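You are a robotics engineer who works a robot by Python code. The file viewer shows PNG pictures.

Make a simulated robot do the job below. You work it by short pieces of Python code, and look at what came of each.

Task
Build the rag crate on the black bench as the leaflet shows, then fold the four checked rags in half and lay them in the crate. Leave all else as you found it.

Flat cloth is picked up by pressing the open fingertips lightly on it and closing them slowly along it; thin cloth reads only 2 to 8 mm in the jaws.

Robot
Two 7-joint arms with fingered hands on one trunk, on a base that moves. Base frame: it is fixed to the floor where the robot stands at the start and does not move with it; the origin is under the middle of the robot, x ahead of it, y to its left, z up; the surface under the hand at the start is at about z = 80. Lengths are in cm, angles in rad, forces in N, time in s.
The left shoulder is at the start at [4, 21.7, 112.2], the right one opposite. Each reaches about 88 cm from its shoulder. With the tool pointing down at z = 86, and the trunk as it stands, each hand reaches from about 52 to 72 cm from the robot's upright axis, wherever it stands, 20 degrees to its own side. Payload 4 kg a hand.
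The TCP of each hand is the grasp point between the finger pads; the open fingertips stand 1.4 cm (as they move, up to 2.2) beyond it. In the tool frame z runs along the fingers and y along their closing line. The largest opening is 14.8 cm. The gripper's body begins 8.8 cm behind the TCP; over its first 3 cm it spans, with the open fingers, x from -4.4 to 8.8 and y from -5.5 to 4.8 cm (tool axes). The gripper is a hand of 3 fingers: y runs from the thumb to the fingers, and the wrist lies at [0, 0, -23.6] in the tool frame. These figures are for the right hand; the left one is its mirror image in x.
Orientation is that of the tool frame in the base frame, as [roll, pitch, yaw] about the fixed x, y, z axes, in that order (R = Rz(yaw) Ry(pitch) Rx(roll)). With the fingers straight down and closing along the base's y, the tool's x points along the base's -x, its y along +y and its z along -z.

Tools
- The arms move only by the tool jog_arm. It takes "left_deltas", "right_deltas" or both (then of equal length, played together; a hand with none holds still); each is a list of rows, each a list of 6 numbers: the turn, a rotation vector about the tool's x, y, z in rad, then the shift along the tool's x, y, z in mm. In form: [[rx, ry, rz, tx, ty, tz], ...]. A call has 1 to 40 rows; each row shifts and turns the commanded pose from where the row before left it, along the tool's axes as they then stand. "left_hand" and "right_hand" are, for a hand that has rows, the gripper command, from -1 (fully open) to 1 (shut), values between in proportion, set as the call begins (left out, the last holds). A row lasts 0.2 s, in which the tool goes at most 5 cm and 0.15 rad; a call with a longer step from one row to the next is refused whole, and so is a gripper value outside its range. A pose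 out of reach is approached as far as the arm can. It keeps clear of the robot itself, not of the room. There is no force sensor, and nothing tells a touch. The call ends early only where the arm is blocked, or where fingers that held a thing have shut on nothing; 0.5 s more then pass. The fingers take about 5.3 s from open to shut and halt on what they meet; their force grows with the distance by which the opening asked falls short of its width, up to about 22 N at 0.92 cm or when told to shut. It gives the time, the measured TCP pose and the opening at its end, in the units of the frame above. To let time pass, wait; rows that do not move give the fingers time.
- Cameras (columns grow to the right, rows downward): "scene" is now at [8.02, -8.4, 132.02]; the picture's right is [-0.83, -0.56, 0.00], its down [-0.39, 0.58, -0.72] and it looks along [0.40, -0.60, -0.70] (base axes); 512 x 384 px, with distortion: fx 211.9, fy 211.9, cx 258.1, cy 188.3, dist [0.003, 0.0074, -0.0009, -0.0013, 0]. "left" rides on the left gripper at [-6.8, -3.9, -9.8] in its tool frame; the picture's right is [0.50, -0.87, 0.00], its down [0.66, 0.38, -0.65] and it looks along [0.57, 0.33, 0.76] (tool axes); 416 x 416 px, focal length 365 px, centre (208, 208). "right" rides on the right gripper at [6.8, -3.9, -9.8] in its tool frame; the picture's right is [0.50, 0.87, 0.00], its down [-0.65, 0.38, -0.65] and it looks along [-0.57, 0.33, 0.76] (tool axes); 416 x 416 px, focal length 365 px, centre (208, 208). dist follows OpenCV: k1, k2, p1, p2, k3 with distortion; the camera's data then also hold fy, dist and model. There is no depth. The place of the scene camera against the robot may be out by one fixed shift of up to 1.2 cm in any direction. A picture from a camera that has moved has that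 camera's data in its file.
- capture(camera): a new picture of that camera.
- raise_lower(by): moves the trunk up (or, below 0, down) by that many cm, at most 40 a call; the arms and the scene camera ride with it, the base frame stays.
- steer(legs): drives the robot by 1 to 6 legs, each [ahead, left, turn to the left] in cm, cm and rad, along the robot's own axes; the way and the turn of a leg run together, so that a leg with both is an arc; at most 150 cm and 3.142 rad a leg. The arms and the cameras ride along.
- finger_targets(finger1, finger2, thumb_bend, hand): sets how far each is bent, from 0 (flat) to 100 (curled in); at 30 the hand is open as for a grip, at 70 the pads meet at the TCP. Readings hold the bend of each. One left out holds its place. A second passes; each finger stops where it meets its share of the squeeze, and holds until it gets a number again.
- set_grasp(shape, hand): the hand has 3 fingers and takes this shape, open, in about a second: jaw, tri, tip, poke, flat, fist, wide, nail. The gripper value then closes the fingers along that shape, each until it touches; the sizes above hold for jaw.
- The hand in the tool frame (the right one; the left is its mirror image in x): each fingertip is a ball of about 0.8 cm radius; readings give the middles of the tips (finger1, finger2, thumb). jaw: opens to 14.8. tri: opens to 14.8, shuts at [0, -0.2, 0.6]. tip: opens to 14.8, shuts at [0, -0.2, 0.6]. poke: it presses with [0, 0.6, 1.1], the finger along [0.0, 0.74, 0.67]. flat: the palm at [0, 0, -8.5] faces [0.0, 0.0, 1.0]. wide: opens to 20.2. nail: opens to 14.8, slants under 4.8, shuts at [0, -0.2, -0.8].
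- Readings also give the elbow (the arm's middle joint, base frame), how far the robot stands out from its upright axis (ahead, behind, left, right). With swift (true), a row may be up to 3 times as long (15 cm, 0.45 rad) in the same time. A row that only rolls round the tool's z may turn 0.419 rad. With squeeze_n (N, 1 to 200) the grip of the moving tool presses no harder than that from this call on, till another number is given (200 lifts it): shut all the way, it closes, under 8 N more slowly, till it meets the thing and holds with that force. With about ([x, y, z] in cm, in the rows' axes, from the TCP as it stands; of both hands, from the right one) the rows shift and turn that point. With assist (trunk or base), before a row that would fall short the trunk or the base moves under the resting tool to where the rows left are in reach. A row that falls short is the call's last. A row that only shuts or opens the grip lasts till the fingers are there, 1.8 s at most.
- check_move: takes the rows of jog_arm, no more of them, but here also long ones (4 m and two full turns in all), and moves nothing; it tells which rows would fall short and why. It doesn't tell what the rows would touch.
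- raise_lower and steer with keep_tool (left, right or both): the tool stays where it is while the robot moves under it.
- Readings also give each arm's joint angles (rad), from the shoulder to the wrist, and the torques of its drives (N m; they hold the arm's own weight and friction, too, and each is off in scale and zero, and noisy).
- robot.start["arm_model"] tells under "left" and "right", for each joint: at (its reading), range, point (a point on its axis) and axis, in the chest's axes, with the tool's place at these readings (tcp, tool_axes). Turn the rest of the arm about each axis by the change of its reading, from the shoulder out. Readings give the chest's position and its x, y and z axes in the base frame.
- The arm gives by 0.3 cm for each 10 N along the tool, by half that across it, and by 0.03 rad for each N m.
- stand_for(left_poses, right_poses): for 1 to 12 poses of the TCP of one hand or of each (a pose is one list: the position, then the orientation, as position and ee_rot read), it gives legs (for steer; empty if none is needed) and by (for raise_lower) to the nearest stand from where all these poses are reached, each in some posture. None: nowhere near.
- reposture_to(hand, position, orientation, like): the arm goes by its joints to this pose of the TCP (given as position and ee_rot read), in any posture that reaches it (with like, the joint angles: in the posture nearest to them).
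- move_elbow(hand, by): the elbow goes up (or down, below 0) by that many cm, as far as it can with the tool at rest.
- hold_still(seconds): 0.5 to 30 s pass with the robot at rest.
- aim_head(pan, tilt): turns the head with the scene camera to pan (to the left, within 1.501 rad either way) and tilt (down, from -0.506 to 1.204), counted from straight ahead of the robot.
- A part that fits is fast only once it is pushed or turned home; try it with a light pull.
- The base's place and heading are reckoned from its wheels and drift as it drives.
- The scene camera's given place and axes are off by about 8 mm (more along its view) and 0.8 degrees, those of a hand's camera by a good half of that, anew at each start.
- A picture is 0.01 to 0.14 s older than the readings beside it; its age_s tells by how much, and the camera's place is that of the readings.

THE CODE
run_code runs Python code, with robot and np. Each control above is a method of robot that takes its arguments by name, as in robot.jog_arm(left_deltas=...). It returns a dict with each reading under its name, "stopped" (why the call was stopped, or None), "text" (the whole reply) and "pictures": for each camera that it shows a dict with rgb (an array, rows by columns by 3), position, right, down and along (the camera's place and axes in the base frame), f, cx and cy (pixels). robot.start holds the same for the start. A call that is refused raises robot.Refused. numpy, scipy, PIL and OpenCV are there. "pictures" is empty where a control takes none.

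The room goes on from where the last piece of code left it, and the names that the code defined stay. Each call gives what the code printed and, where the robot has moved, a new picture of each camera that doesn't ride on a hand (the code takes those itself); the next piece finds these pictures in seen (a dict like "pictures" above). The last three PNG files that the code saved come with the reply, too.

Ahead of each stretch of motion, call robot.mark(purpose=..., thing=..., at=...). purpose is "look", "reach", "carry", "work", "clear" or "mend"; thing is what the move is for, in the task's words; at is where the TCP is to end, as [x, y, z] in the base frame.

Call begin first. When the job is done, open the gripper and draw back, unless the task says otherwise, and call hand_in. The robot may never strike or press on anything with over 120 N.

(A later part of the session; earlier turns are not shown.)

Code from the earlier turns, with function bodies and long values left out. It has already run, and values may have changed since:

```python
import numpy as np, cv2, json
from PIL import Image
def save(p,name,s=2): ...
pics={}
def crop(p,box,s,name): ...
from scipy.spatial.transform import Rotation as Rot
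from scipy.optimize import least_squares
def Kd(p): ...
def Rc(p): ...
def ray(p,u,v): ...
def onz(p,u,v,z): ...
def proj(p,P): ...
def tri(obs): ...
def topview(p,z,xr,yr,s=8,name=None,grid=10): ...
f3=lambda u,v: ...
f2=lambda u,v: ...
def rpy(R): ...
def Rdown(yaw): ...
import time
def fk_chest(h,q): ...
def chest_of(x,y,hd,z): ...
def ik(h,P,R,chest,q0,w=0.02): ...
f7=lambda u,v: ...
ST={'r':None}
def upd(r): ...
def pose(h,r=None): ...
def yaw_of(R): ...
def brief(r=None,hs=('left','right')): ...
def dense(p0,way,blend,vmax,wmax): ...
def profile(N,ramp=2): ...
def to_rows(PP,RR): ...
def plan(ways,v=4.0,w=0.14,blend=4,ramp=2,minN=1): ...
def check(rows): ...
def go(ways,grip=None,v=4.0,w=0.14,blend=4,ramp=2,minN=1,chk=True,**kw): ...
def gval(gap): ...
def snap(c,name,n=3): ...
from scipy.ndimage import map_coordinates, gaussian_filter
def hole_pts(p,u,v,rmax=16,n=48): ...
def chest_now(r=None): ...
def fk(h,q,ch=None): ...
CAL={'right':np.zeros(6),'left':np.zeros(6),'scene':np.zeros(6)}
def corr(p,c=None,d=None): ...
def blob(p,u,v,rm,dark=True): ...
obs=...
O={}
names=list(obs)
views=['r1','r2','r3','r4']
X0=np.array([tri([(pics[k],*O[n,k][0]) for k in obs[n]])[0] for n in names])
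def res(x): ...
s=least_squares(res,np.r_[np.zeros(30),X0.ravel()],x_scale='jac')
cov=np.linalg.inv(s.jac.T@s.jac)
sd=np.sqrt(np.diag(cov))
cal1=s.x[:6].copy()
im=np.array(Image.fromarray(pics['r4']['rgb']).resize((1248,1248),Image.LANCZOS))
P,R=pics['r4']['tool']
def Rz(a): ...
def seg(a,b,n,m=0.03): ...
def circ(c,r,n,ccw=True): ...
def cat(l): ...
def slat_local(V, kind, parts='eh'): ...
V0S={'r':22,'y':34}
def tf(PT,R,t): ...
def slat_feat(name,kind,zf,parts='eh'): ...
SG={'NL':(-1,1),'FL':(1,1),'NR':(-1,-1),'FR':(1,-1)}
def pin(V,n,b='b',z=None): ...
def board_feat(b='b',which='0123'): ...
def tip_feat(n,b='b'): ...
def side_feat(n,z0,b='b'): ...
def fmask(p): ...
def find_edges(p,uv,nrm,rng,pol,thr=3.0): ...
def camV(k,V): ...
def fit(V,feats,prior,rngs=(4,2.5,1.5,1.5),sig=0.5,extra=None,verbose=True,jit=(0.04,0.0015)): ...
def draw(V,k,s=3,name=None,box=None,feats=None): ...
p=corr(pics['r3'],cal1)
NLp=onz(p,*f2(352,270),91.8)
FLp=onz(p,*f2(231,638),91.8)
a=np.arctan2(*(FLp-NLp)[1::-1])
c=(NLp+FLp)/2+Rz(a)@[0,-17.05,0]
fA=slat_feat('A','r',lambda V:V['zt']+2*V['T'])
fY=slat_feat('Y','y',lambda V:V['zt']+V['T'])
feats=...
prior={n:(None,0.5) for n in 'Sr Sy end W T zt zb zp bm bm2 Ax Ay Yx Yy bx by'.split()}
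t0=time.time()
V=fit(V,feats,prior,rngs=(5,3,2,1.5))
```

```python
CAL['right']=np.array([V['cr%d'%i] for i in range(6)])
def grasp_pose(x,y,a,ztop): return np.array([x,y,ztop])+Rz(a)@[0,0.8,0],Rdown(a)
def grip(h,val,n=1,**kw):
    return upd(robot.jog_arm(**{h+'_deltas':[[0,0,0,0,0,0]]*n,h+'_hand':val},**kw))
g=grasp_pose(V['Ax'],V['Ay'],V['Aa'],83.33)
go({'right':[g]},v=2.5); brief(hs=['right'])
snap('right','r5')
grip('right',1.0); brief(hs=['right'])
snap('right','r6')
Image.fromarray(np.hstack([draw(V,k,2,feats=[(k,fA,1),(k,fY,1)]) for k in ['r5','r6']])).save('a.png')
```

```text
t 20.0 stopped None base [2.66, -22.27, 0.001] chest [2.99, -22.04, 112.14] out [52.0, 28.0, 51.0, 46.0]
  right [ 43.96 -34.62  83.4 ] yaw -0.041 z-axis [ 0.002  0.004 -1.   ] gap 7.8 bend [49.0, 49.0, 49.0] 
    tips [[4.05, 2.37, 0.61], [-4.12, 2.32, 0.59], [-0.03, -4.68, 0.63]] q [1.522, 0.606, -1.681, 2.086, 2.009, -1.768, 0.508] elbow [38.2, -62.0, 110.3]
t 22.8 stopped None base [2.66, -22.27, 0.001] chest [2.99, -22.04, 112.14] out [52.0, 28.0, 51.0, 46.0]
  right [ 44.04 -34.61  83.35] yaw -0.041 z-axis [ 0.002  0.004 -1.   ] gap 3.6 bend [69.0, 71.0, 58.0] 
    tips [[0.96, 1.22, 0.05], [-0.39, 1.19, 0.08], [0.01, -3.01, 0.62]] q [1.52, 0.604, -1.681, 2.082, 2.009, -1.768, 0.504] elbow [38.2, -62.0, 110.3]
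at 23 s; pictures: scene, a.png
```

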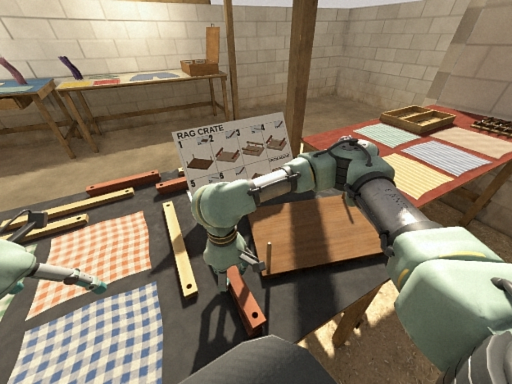

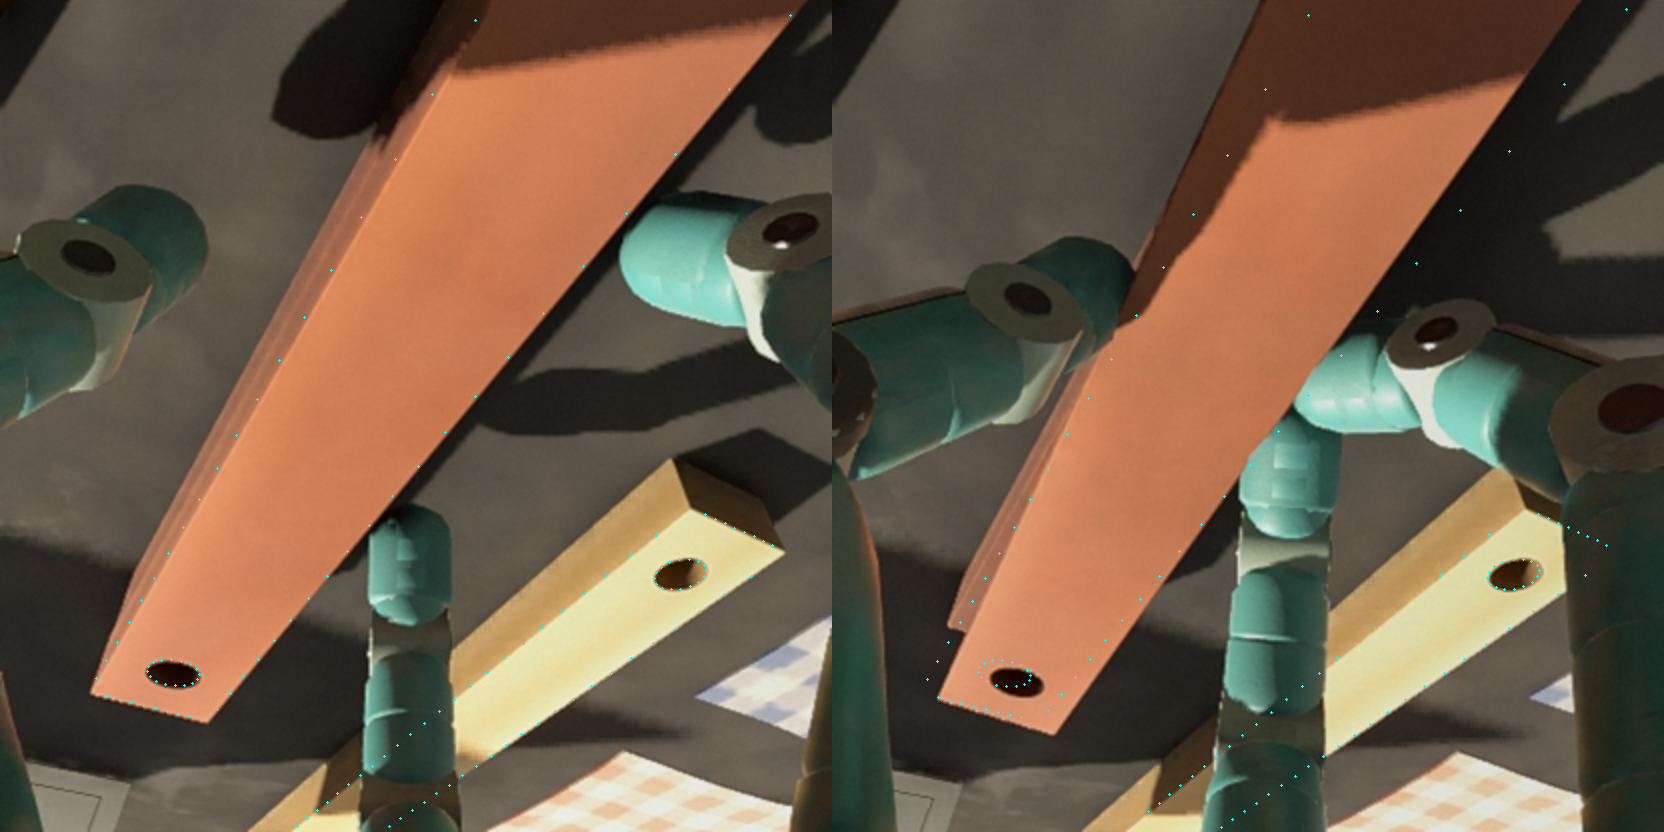

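```python
robot.mark(purpose='mend',thing='red slat',at=[44,-34.6,83.35])
upd(robot.finger_targets(finger1=51,finger2=51,thumb_bend=57,hand='right')); brief(hs=['right'])
snap('right','r7')
upd(robot.finger_targets(thumb_bend=66,hand='right')); brief(hs=['right'])
snap('right','r8')
Image.fromarray(np.hstack([draw(V,k,2,feats=[(k,fA,1),(k,fY,1)]) for k in ['r7','r8']])).save('a.png')
```

```text
t 24.2 stopped None base [2.66, -22.27, 0.001] chest [2.99, -22.04, 112.14] out [52.0, 28.0, 51.0, 46.0]
  right [ 44.   -34.64  83.33] yaw -0.041 z-axis [ 0.002  0.004 -1.   ] gap 5.21 bend [51.0, 51.0, 56.0] 
    tips [[3.72, 2.31, 0.44], [-3.63, 2.32, 0.49], [-0.06, -3.42, 0.64]] q [1.518, 0.606, -1.681, 2.084, 2.007, -1.768, 0.504] elbow [38.2, -62.0, 110.3]
t 25.5 stopped None base [2.66, -22.27, 0.001] chest [2.98, -22.04, 112.14] out [52.0, 28.0, 51.0, 46.0]
  right [ 44.01 -34.62  83.35] yaw -0.041 z-axis [ 0.     0.004 -1.   ] gap 4.2 bend [50.0, 50.0, 66.0] 
    tips [[3.85, 2.58, 0.54], [-3.82, 2.57, 0.56], [0.07, -1.73, 0.74]] q [1.52, 0.604, -1.681, 2.082, 2.009, -1.768, 0.504] elbow [38.2, -62.0, 110.3]
at 25 s; pictures: scene, a.png
```

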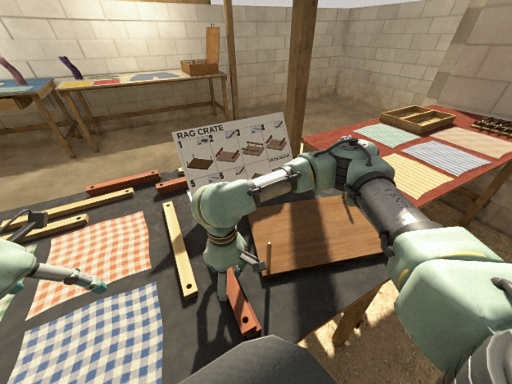

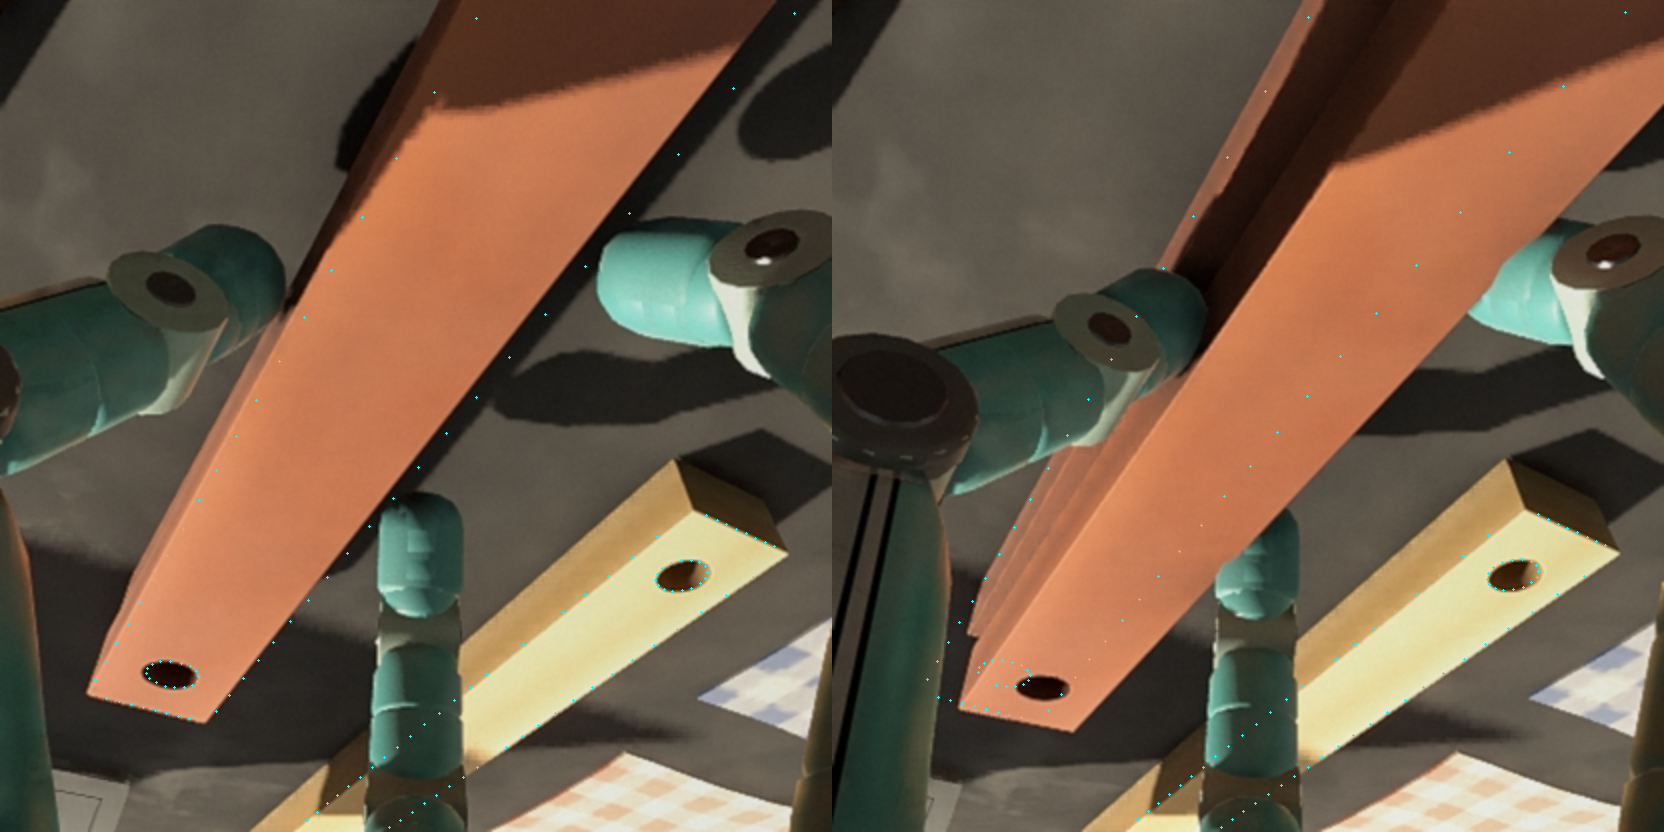

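```python
F=np.diag([-1.,1,-1])   # level frame at the TCP: x toward the camera's far hole, y toward the fingers, z up
def held_pose(V,tool,n='h'):
    P,R=tool; L=R@F
    return P+L@[V[n+'x'],V[n+'y'],V[n+'z']], L@Rot.from_euler('xyz',[V[n+'r'],V[n+'p'],V[n+'a']]).as_matrix()
def slat_dense(V,kind,x0=-6):
    S=V['S'+kind]; L=S/2+V['end']; W=V['W']/2
    xs=x0+(L-0.3-x0)*np.linspace(0,1,34)**1.5; o=np.ones_like(xs)
    return cat([(np.stack([xs,-W*o,0*o],1),np.tile([1.,0,0],(len(xs),1))),(np.stack([xs,W*o,0*o],1),np.tile([-1.,0,0],(len(xs),1))),seg([L,-W,0],[L,W,0],12,0.1),circ([S/2,0,0],V['rh'],24,False)])
def held_feat(k,kind,n='h'):
    def f(V,c):
        t,R=held_pose(V,pics[k]['tool'],n); return tf(slat_dense(V,kind),R,t)
    return f
def init_held(V,k,kind,pts,n='h'):
    # pts: hole, far right corner, far left corner, point on right edge, point on left edge (2x picture coords)
    c=corr(pics[k]); L=V['S'+kind]/2+V['end']; W=V['W']/2; names=[n+s for s in 'xyzrpa']; uv=np.array([f2(*q) for q in pts])
    def r(x):
        U=dict(V); U.update(zip(names,x)); t,R=held_pose(U,pics[k]['tool'],n)
        q=proj(c,np.array([[L-V['end'],0,0],[L,-W,0],[L,W,0],[0,-W,0],[0,W,0]])@R.T+t); out=list((q[:3]-uv[:3]).ravel())
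        for a,b,e in [(q[1],q[3],uv[3]),(q[2],q[4],uv[4])]:
            d=(b-a)/np.linalg.norm(b-a); out.append(d[0]*(e-a)[1]-d[1]*(e-a)[0])
        return np.r_[out,x/[0.3,1,1,1,0.1,0.2]]
    s=least_squares(r,np.zeros(6)); V.update(zip(names,s.x)); return s.x
HP=lambda n='h':{n+'x':(None,0.5),n+'y':(None,0.5),n+'z':(None,0.5),n+'r':(None,0.2),n+'p':(None,0.05),n+'a':(None,0.05)}
for k,pts in [('r6',[(1016-832,682),(938-832,698),(1056-832,735),(1262-832,0),(1580-832,0)]),('r8',[(1043-832,687),(958-832,709),(1074-832,732),(1336-832,166),(831,106)])]:
    print(k,init_held(V,k,'r',pts))
    V=fit(V,[(k,held_feat(k,'r'),1)],HP(),jit=None)
    draw(V,k,3,k+'.png')
```

```text
r6 [-0.062 -1.081  0.072  0.088 -0.     0.056]
n 91 med|r| 0.15 out>1: 1
hx=-0.1891(0.0622)  hy=-1.0688(0.0082)  hz=0.0363(0.0239)  hr=0.0781(0.0096)  hp=-0.0101(0.0022)  ha=0.0508(0.0008)
r8 [-0.02   0.424 -0.006 -0.056 -0.004 -0.015]
n 95 med|r| 0.11 out>1: 1
hx=-0.0772(0.0860)  hy=0.4018(0.0195)  hz=0.0020(0.0467)  hr=-0.0598(0.0083)  hp=-0.0067(0.0025)  ha=-0.0167(0.0012)
at 25 s; pictures: r6.png, r8.png
```

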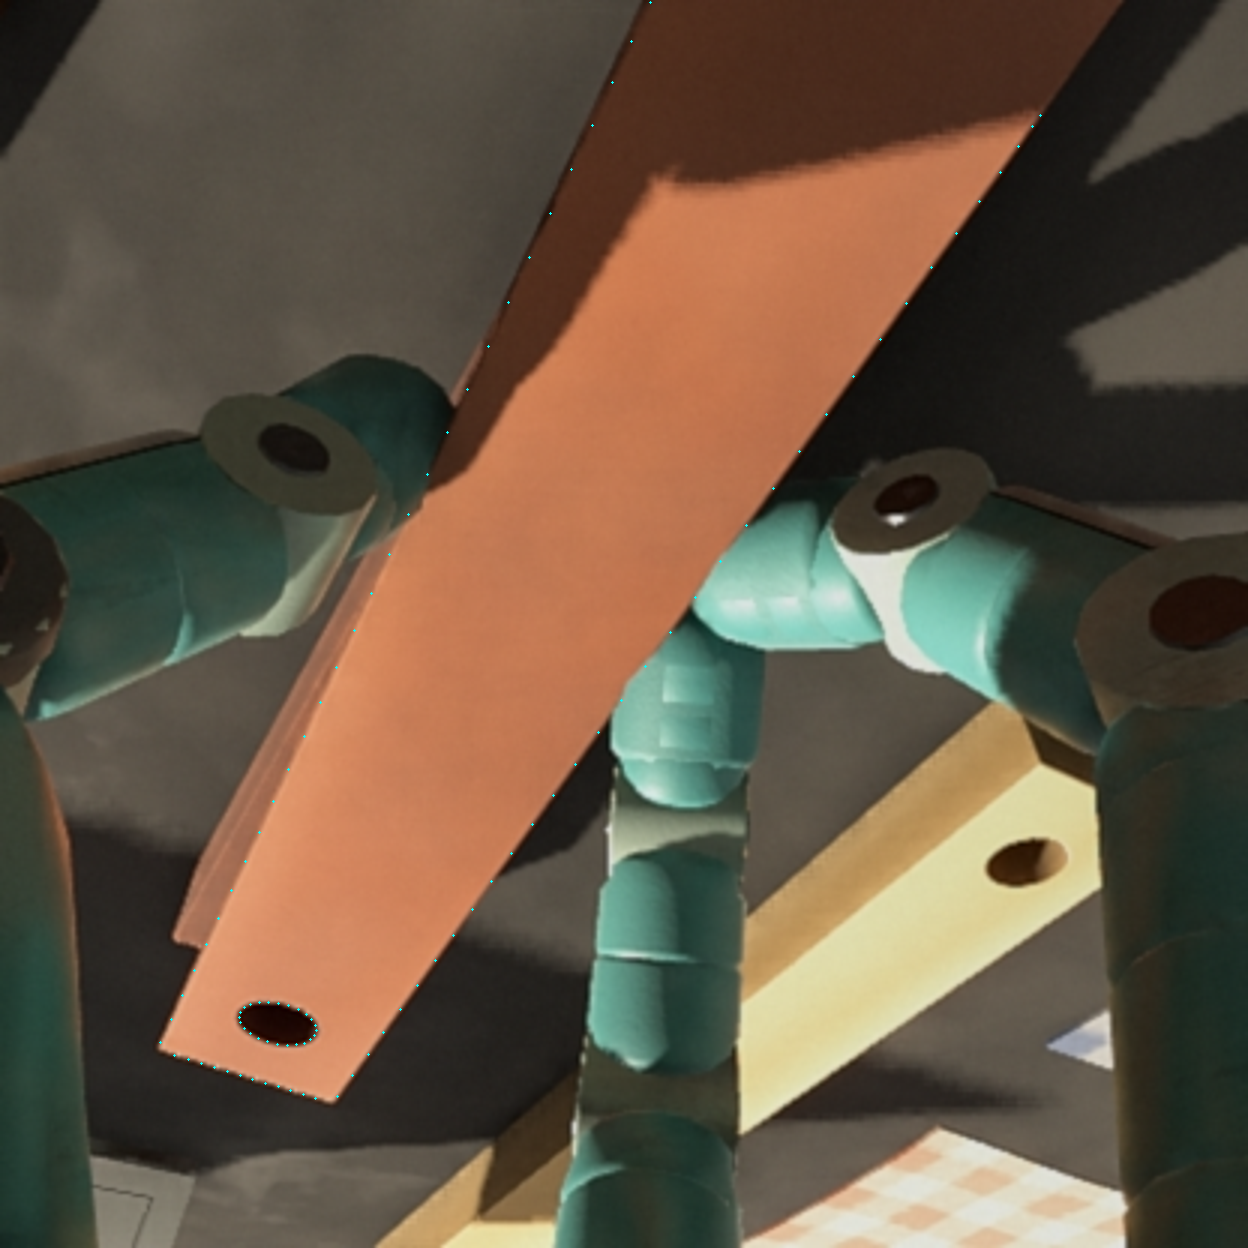

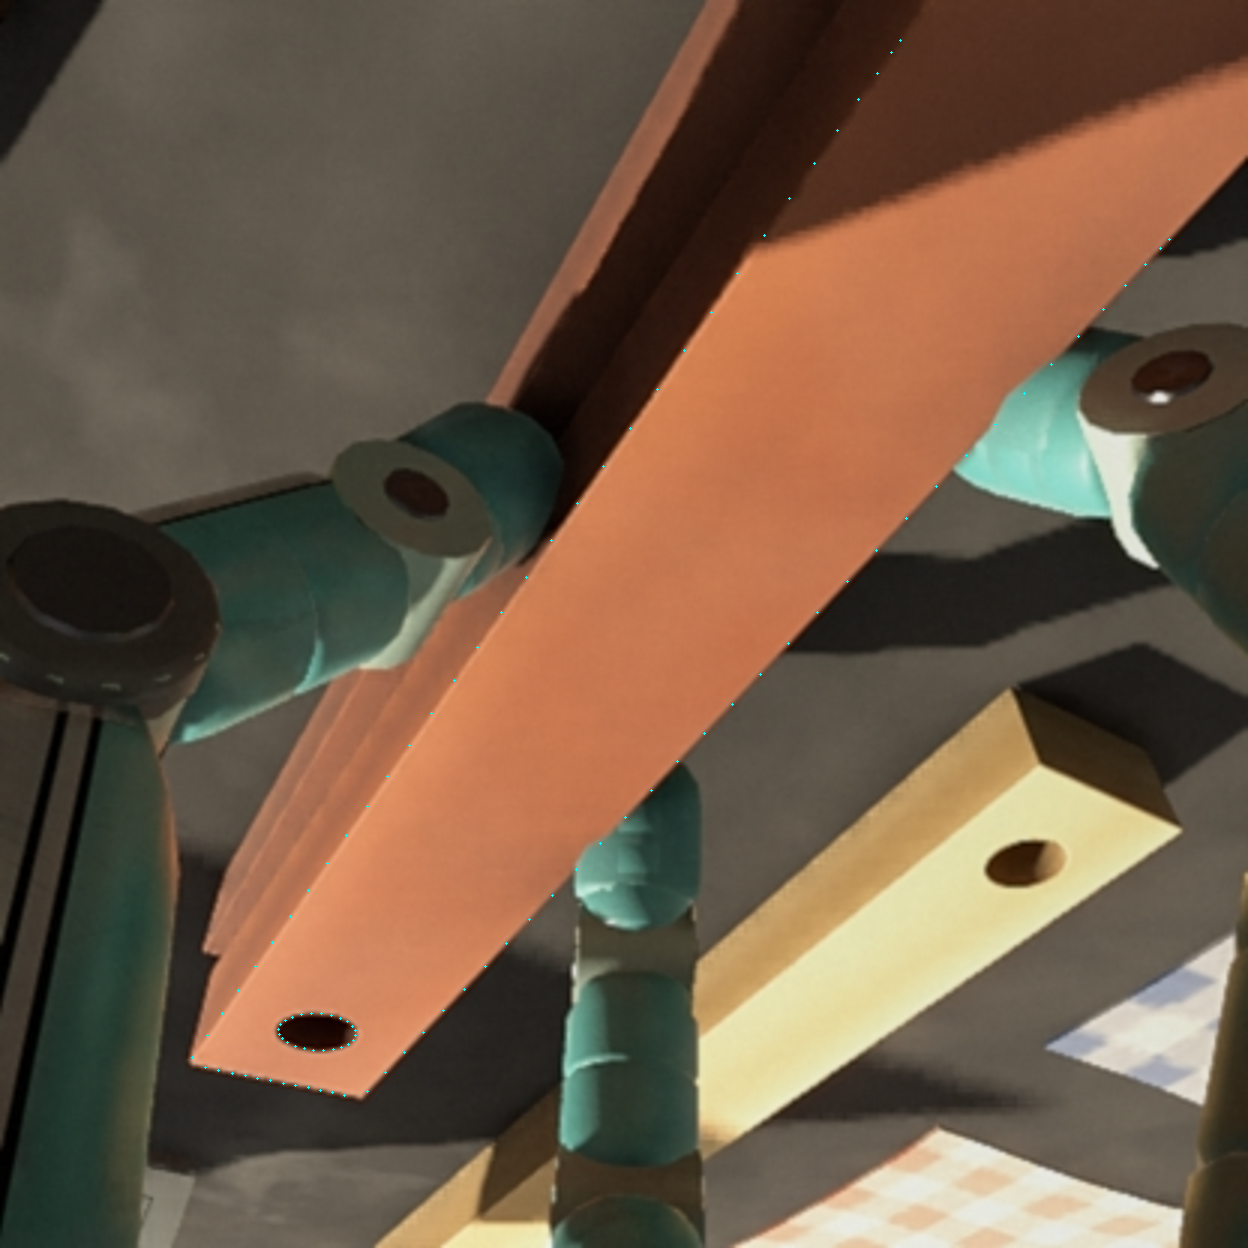

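```python
def tool_for(V,c,a,n='h',p=0.,r=0.):
    Rs=Rot.from_euler('xyz',[r,p,a]).as_matrix(); L=Rs@Rot.from_euler('xyz',[V[n+'r'],V[n+'p'],V[n+'a']]).as_matrix().T
    return np.array(c)-L@[V[n+'x'],V[n+'y'],V[n+'z']],L@F
def seat(V,side,b='b'):
    a,c={'L':('NL','FL'),'R':('NR','FR'),'N':('NR','NL'),'F':('FR','FL')}[side]
    A,C=pin(V,a,b),pin(V,c,b); return (A+C)/2,np.arctan2(C[1]-A[1],C[0]-A[0])
V['hx']=-0.03; V['hp']=-0.004
c,a=seat(V,'L'); hov=tool_for(V,[c[0],c[1],94.6],a); print(hov)
P,R=pose('right')
robot.mark(purpose='carry',thing='red slat',at=[float(x) for x in tool_for(V,[c[0],c[1],83.6],a)[0]])
go({'right':[(P+[0,0.3,5],R),(P+[1.5,0,13.0],R),(hov[0]+[0,0,1.7],hov[1]),hov]},v=3.5,w=0.1,blend=[3,3,1.5,0])
brief(hs=['right'])
snap('right','r9'); save(snap('scene','s6'),'c.png',3)
def crate_feats(k,z0=82.5,pins=('NL','FL','NR','FR'),tips=()): return [(k,board_feat(),1)]+[(k,side_feat(n,z0),0) for n in pins]+[(k,tip_feat(n),1) for n in tips]
draw(V,'r9',3,'a.png',feats=crate_feats('r9')+[('r9',held_feat('r9','r'),1)]);
```

```text
(array([ 52.173, -48.659,  94.574]), array([[-0.958,  0.288,  0.014],
       [ 0.288,  0.956,  0.058],
       [ 0.003,  0.06 , -0.998]]))
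t 28.9 stopped None base [2.66, -22.27, 0.001] chest [2.99, -22.11, 111.66] out [57.0, 28.0, 51.0, 55.0]
  right [ 52.07 -48.64  94.64] yaw -0.295 z-axis [ 0.015  0.056 -0.998] gap 4.2 bend [50.0, 50.0, 66.0] 
    tips [[3.85, 2.58, 0.54], [-3.8, 2.59, 0.67], [0.07, -1.73, 0.74]] q [1.763, 0.878, -1.634, 1.782, 2.344, -1.913, 0.248] elbow [31.7, -69.9, 116.5]
at 29 s; pictures: scene, c.png, a.png
```

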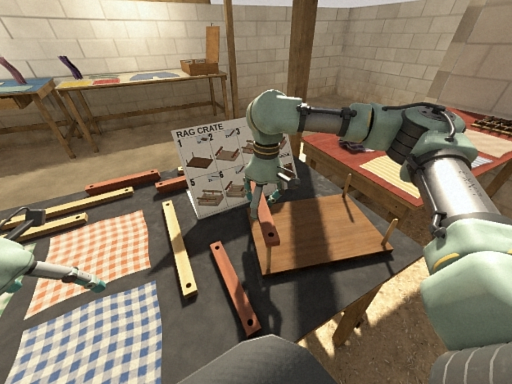

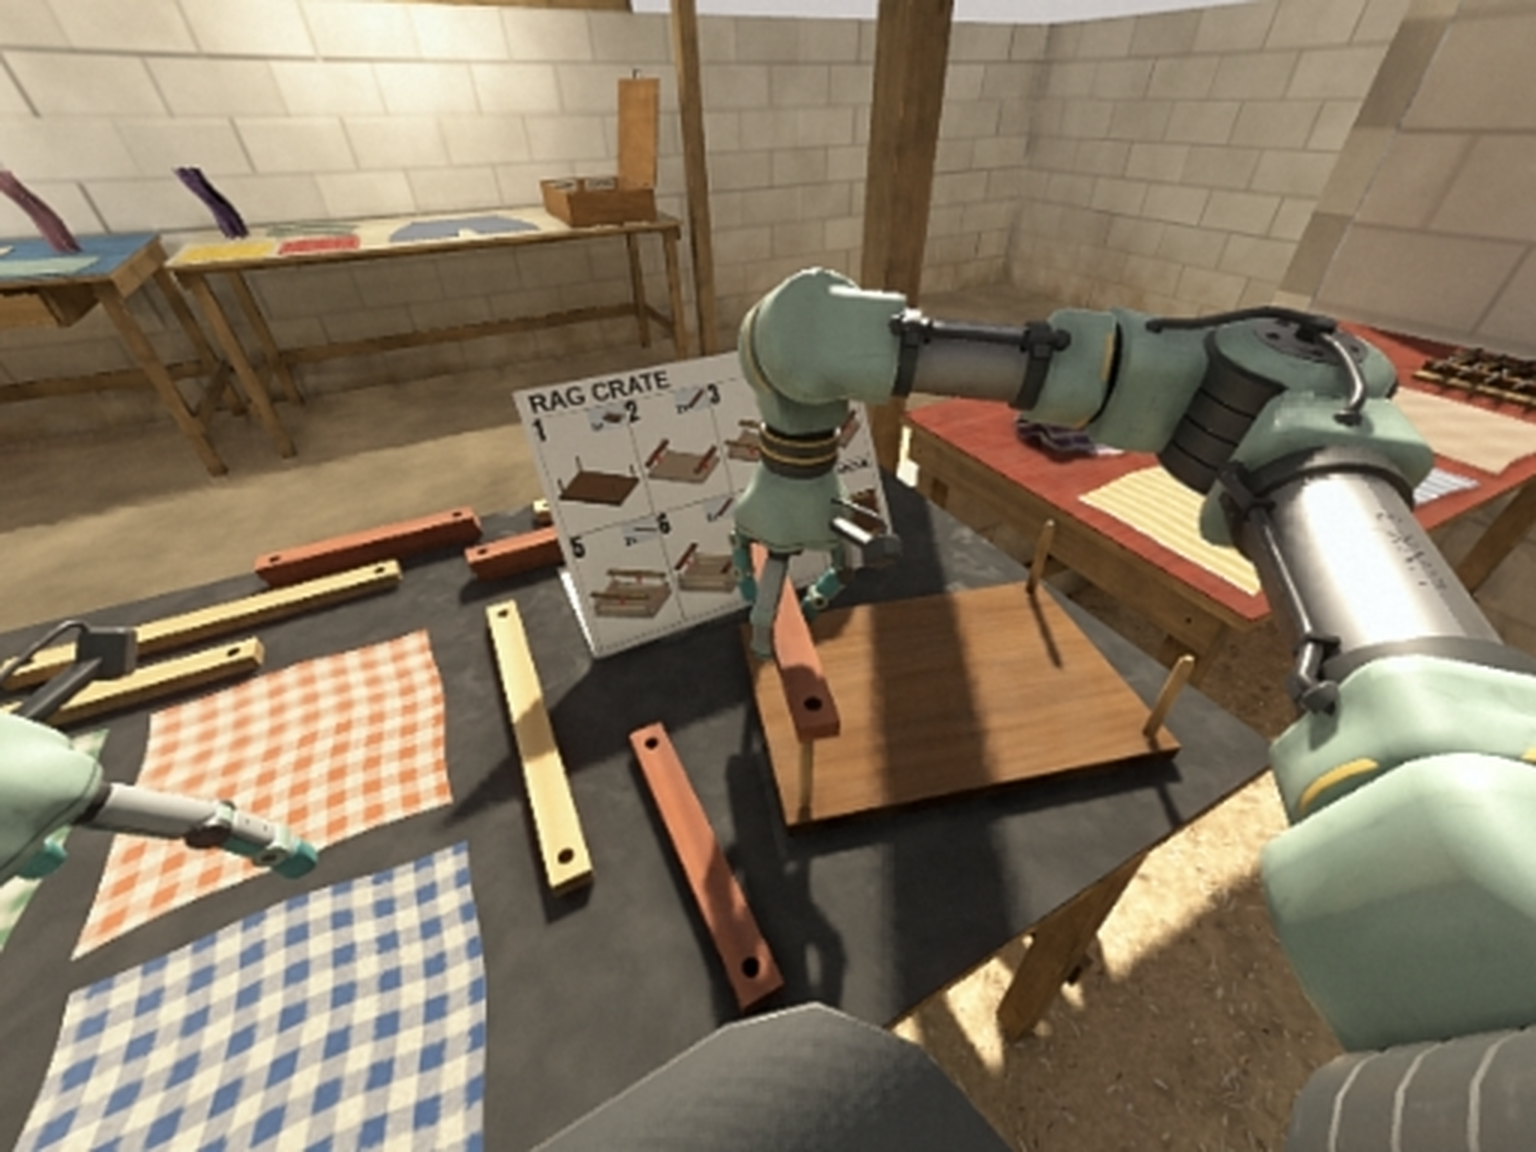

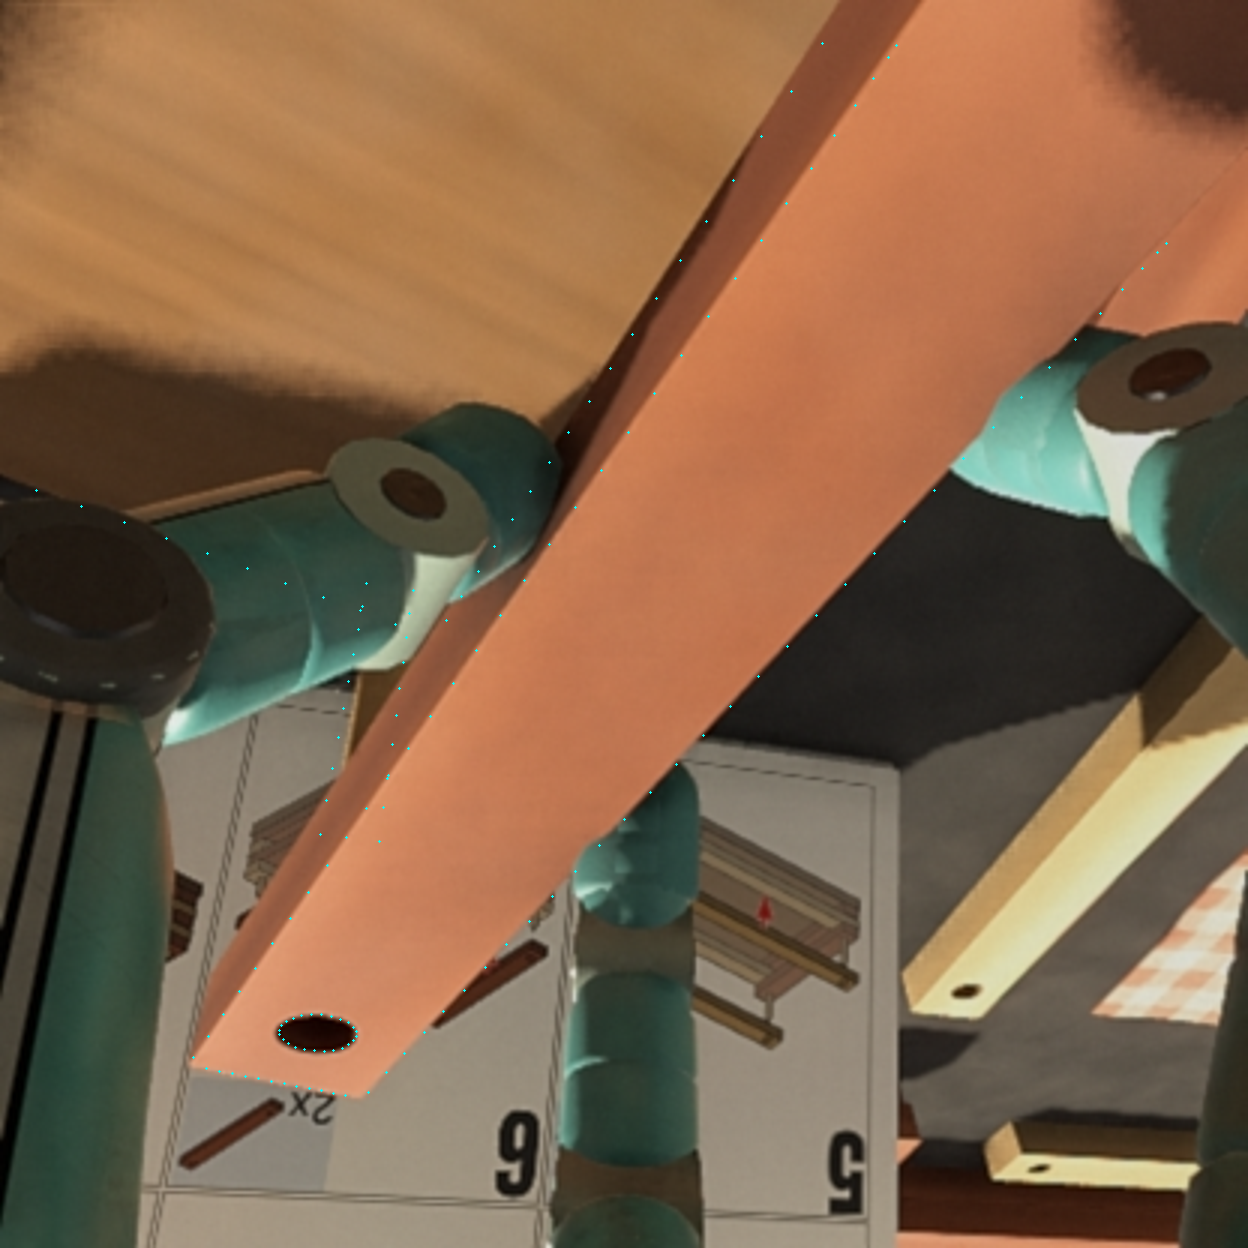

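```python
def held_bot(k,kind,n='h'):
    def f(V,c):
        t,R=held_pose(V,pics[k]['tool'],n); L=V['S'+kind]/2+V['end']; xs=-5+(L-0.5+5)*np.linspace(0,1,30)**1.5; o=np.ones_like(xs)
        return tf((np.stack([xs,-V['W']/2*o,-V['T']*o],1),np.tile([1.,0,0],(len(xs),1))),R,t)
    return f
def held_full(k,kind,n='h'):
    def f(V,c):
        t,R=held_pose(V,pics[k]['tool'],n); return tf(slat_local(V,kind),R,t)
    return f
def ybot(V,c): return tf(cat([seg([-19,-V['W']/2,0],[19,-V['W']/2,0],30)]),Rz(V['Ya']),np.array([V['Yx'],V['Yy'],V['zt']]))
def box_ex(*boxes): return lambda P,uv: ~np.any([(uv[:,0]>b[0])&(uv[:,0]<b[2])&(uv[:,1]>b[1])&(uv[:,1]<b[3]) for b in boxes],0)
def box_in(*boxes): return lambda P,uv: np.any([(uv[:,0]>b[0])&(uv[:,0]<b[2])&(uv[:,1]>b[1])&(uv[:,1]<b[3]) for b in boxes],0)
# first guess of the scene camera's error from a few points
s4=pics['s4']
def hole(V,n,kind,z,sg): return np.array([V[n+'x'],V[n+'y'],z])+Rz(V[n+'a'])@[sg*V['S'+kind]/2,0,0]
pp=[(hole(V,'A','r',83.3,-1),(751,949)),(hole(V,'A','r',83.3,1),(653,729)),(hole(V,'Y','y',81.66,-1),(568,858)),(hole(V,'Y','y',81.66,1),(504,616)),(pin(V,'NL'),(808,730)),(pin(V,'NR'),(1185,662)),(pin(V,'FR'),(1049,525)),(pin(V,'FL'),(757,565))]
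s=least_squares(lambda x:np.r_[np.concatenate([(proj(corr(s4,x),P)[0]-f3(*uv))/0.4 for P,uv in pp]),x[:3]/1.0,x[3:]/0.015],np.zeros(6)); print(s.x,s.fun.round(1))
for i in range(6): V['cs%d'%i]=s.x[i]
base_feats=feats+[('r5',fA,1),('r5',fY,1)]+[(k,ybot,1) for k in ['r1','r2','r4','r5']]
sf=[('s4',fA,1),('s4',fY,1),('s4',board_feat(),1,box_ex((235,150,325,250))),('s4',side_feat('NL',82.5),0),('s4',side_feat('NR',82.5),0),('s4',side_feat('FR',82.5),0),
    ('s6',fY,1),('s6',board_feat(),1,box_ex((235,150,300,235))),('s6',side_feat('NL',82.5),0,box_ex((235,150,300,249))),('s6',side_feat('NR',82.5),0),('s6',side_feat('FR',82.5),0),('s6',held_full('r9','r'),0,box_in((258,212,290,250)))]
f9=[('r9',fY,1,box_in((290,200,416,416))),('r9',held_feat('r9','r'),0),('r9',held_bot('r9','r'),0),('r9',side_feat('FL',82.5),0,box_in((110,226,130,250)))]
pr=dict(prior); pr.update({'cs%d'%i:(0.,1.0 if i<3 else 0.015) for i in range(6)}); pr.update(HP()); pr['hx']=(-0.03,0.08); pr['Sr']=(22,0.01); pr['Sy']=(34,0.01); pr['bm']=(2.02,0.05)
t0=time.time(); V2=fit(V,base_feats+sf+f9,pr,rngs=(3,1.5,1.5)); print(time.time()-t0)
for k in views+['r5','r9','s4','s6']: print(k,np.array([V2['%s_%d'%(k,i)] for i in range(6)])*[1,1,1,1000,1000,1000])
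draw(V2,'s6',8,'c.png',box=(235,165,400,285)); draw(V2,'r9',3,'a.png')
def report(V,k,side,kind,n='h',b='b'):
    d=np.array([V.get('%s_%d'%(k,i),0.) for i in range(6)]); t,R=held_pose(V,pics[k]['tool'],n)
    ns={'L':('NL','FL'),'R':('NR','FR'),'N':('NR','NL'),'F':('FR','FL')}[side]; c,a=seat(V,side,b)
    for sg,m in zip((-1,1),ns):
        h=t+R@[sg*V['S'+kind]/2,0,-V['T']]; print(m,'hole(bottom)-tip along,left,up',Rz(a).T@(h-pin(V,m,b)))
    print('slat rpy',Rot.from_matrix(Rz(a).T@R).as_euler('xyz'))
report(V2,'r9','L','r')
```

```text
[-0.134 -0.02   0.787  0.001  0.006  0.019] [ 0.3  0.8  0.3 -0.3  0.1  0.1  0.5 -0.2 -0.6 -0.7 -0.1  0.3 -0.4  0.3 -0.2 -0.5 -0.1 -0.   0.8  0.1  0.4  1.3]
n 2015 med|r| 0.10 out>1: 13
Sr=22.0047(0.0091)  Sy=33.9972(0.0097)  end=2.0158(0.0075)  W=3.2304(0.0049)  T=1.7354(0.0113)  zt=80.0553(0.1749)  zb=82.0235(0.1762)  zp=92.2123(0.1750)  bm=1.9453(0.0144)  bm2=2.0162(0.0092)  Ax=43.9085(0.0693)  Ay=-35.3196(0.0977)  Yx=64.1853(0.0803)  Yy=-25.6709(0.1297)  bx=47.3095(0.0941)  by=-64.2811(0.1014)  rh=0.6486(0.0034)  rt=0.3133(0.0066)  rp=0.5776(0.0042)  Aa=-0.0334(0.0027)  Ya=-0.0315(0.0027)  ba=-0.3002(0.0027)  cr0=-0.1274(0.0816)  cr1=-0.0777(0.1266)  cr2=-0.1175(0.1420)  cr3=-0.0012(0.0008)  cr4=0.0101(0.0019)  cr5=-0.0088(0.0022)  cs0=-0.0563(0.1180)  cs1=0.2020(0.1737)  cs2=0.8476(0.1272)  cs3=0.0058(0.0018)  cs4=0.0003(0.0025)  cs5=0.0135(0.0020)  hx=-0.0450(0.0624)  hy=0.3766(0.1073)  hz=0.1684(0.1745)  hr=-0.0647(0.0032)  hp=-0.0070(0.0017)  ha=-0.0072(0.0029)
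28.8113214969635
r1 [ 0.015 -0.017 -0.008  0.486 -0.784  0.15 ]
r2 [ 0.01   0.004  0.006  0.013 -0.408  0.824]
r3 [ 0.018  0.034  0.011  1.665  0.005 -1.169]
r4 [-0.01   0.025 -0.015 -0.821 -0.224  0.561]
r5 [-0.011  0.002  0.011  0.478  1.044  0.573]
r9 [-0.021 -0.052 -0.007 -1.502  0.03  -0.133]
s4 [-0.003 -0.001  0.001  0.003 -0.009  0.092]
s6 [ 0.004  0.    -0.002  0.062 -0.092 -0.176]
NL hole(bottom)-tip along,left,up [-0.117 -0.273  0.832]
FL hole(bottom)-tip along,left,up [-0.117 -0.318  0.932]
slat rpy [-0.007 -0.005 -0.002]
at 29 s; pictures: c.png, a.png
```

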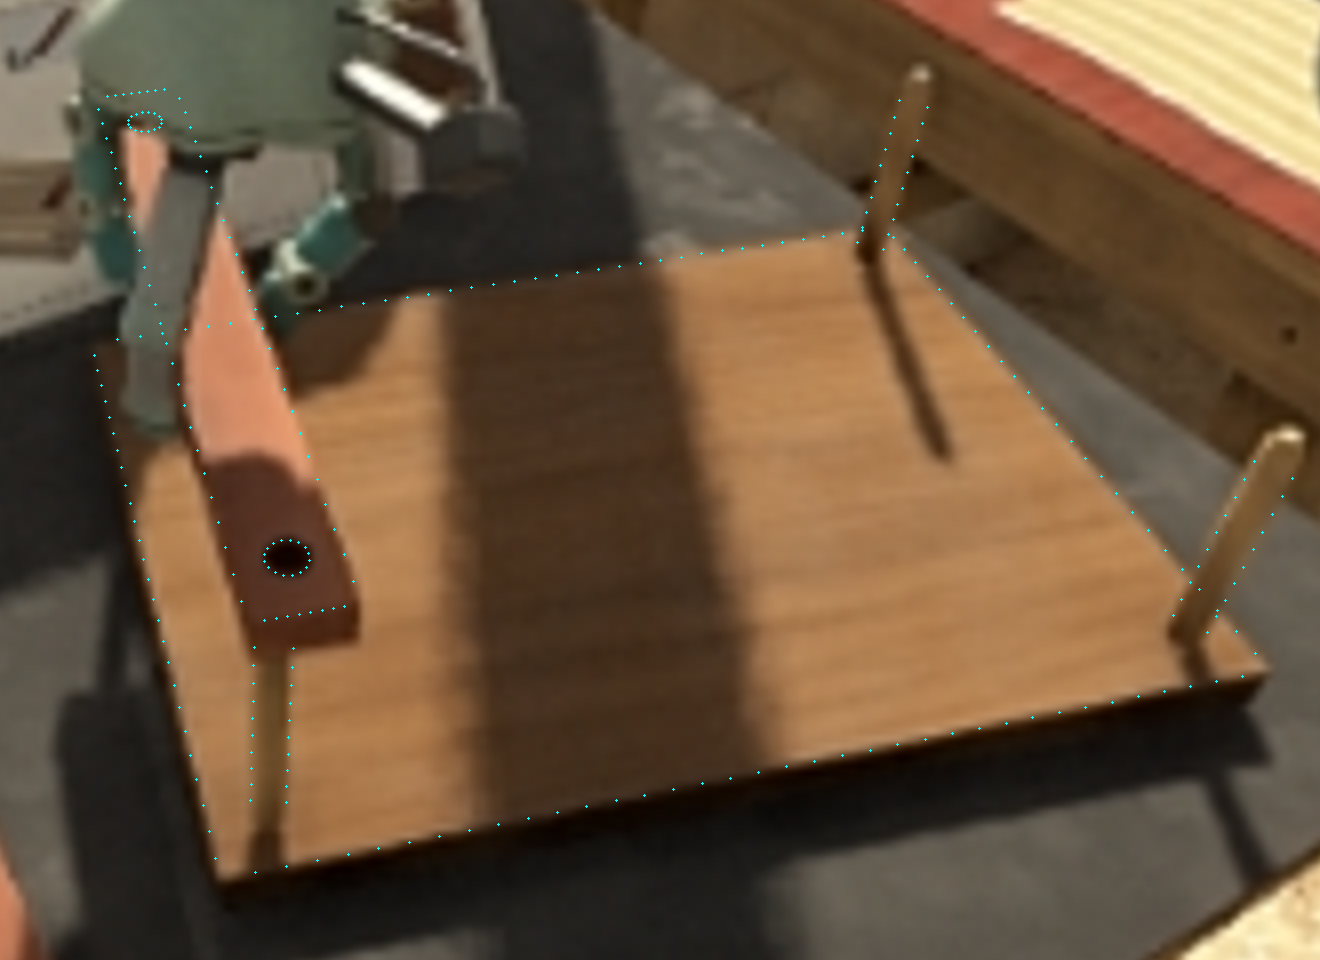

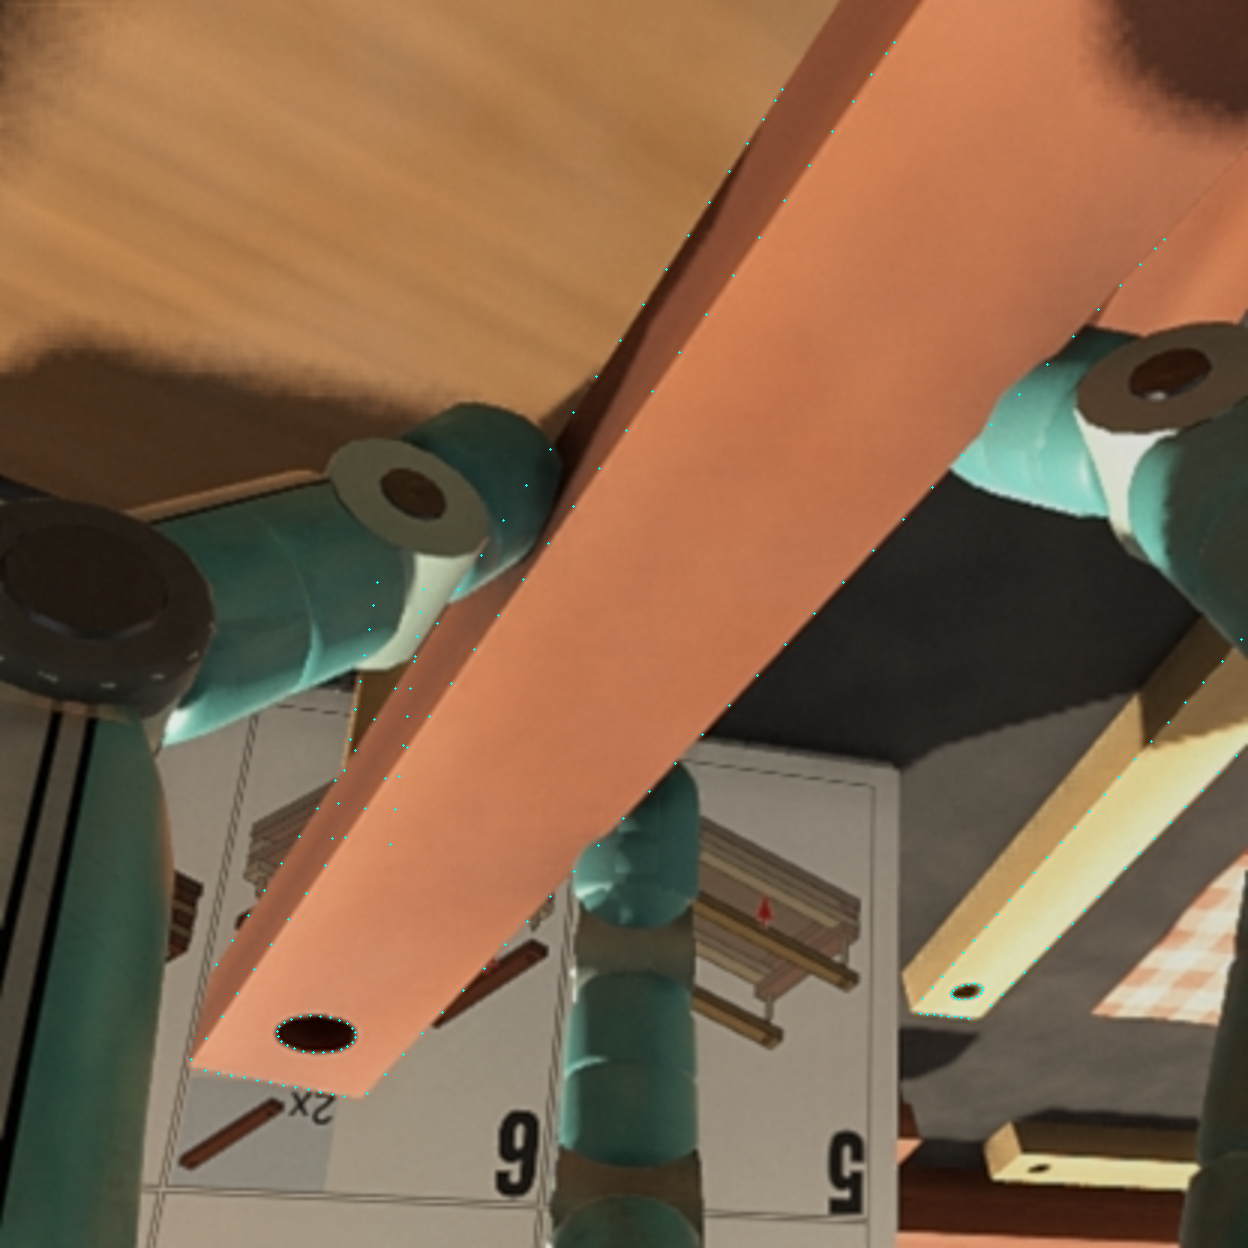

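```python
V=V2; CAL['right']=np.array([V['cr%d'%i] for i in range(6)]); CAL['scene']=np.array([V['cs%d'%i] for i in range(6)])
def rows_between(h,poses):
    PP=[pose(h)[0]]+[p for p,r in poses]; RR=[pose(h)[1]]+[r for p,r in poses]; return to_rows(PP,RR)
def down(side,zs,h='right'):
    c,a=seat(V,side); rows=rows_between(h,[tool_for(V,[c[0],c[1],z],a) for z in zs])
    r=upd(robot.jog_arm(**{h+'_deltas':rows})); brief(hs=[h]); return r
def refit_held(k,kind,V0=None,verbose=True):
    U=dict(V0 or V); pr=HP(); pr['hx']=(None,0.15)
    return fit(U,[(k,held_feat(k,kind),0),(k,held_bot(k,kind),0)],pr,jit=None,rngs=(5,3,1.5),verbose=verbose)
Vh=refit_held('r9','r')
down('L',[94.6,94.5,94.3,93.9,93.4,92.9,92.5])
snap('right','r10'); snap('scene','s7')
U=refit_held('r10','r'); draw(U,'r10',3,'a.png'); crop(pics['s7'],(235,165,400,285),8,'c.png')
print(ST['r']['right_joint torques'],pics['r9']['state']['right_joint torques'])
```

```text
n 121 med|r| 0.10 out>1: 4
hx=-0.0246(0.0543)  hy=0.3789(0.0058)  hz=0.1629(0.0154)  hr=-0.0646(0.0026)  hp=-0.0066(0.0021)  ha=-0.0072(0.0009)
t 30.7 stopped None base [2.66, -22.27, 0.001] chest [3.01, -22.12, 111.66] out [57.0, 28.0, 51.0, 55.0]
  right [ 52.32 -48.38  92.41] yaw -0.295 z-axis [ 0.019  0.064 -0.998] gap 4.2 bend [50.0, 50.0, 66.0] 
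    tips [[3.67, 2.67, 0.62], [-3.8, 2.59, 0.67], [0.07, -1.73, 0.74]] q [1.707, 0.88, -1.623, 1.789, 2.281, -1.866, 0.227] elbow [31.9, -69.9, 115.1]
n 121 med|r| 0.11 out>1: 1
hx=-0.0064(0.0518)  hy=0.4537(0.0059)  hz=0.1618(0.0160)  hr=-0.0634(0.0025)  hp=-0.0059(0.0020)  ha=-0.0074(0.0009)
[19.83, -0.78, 8.68, 1.02, 0.19, 0.09, -0.07] [21.27, -2.68, 8.85, -0.44, 0.11, -0.12, -0.07]
at 31 s; pictures: scene, a.png, c.png
```

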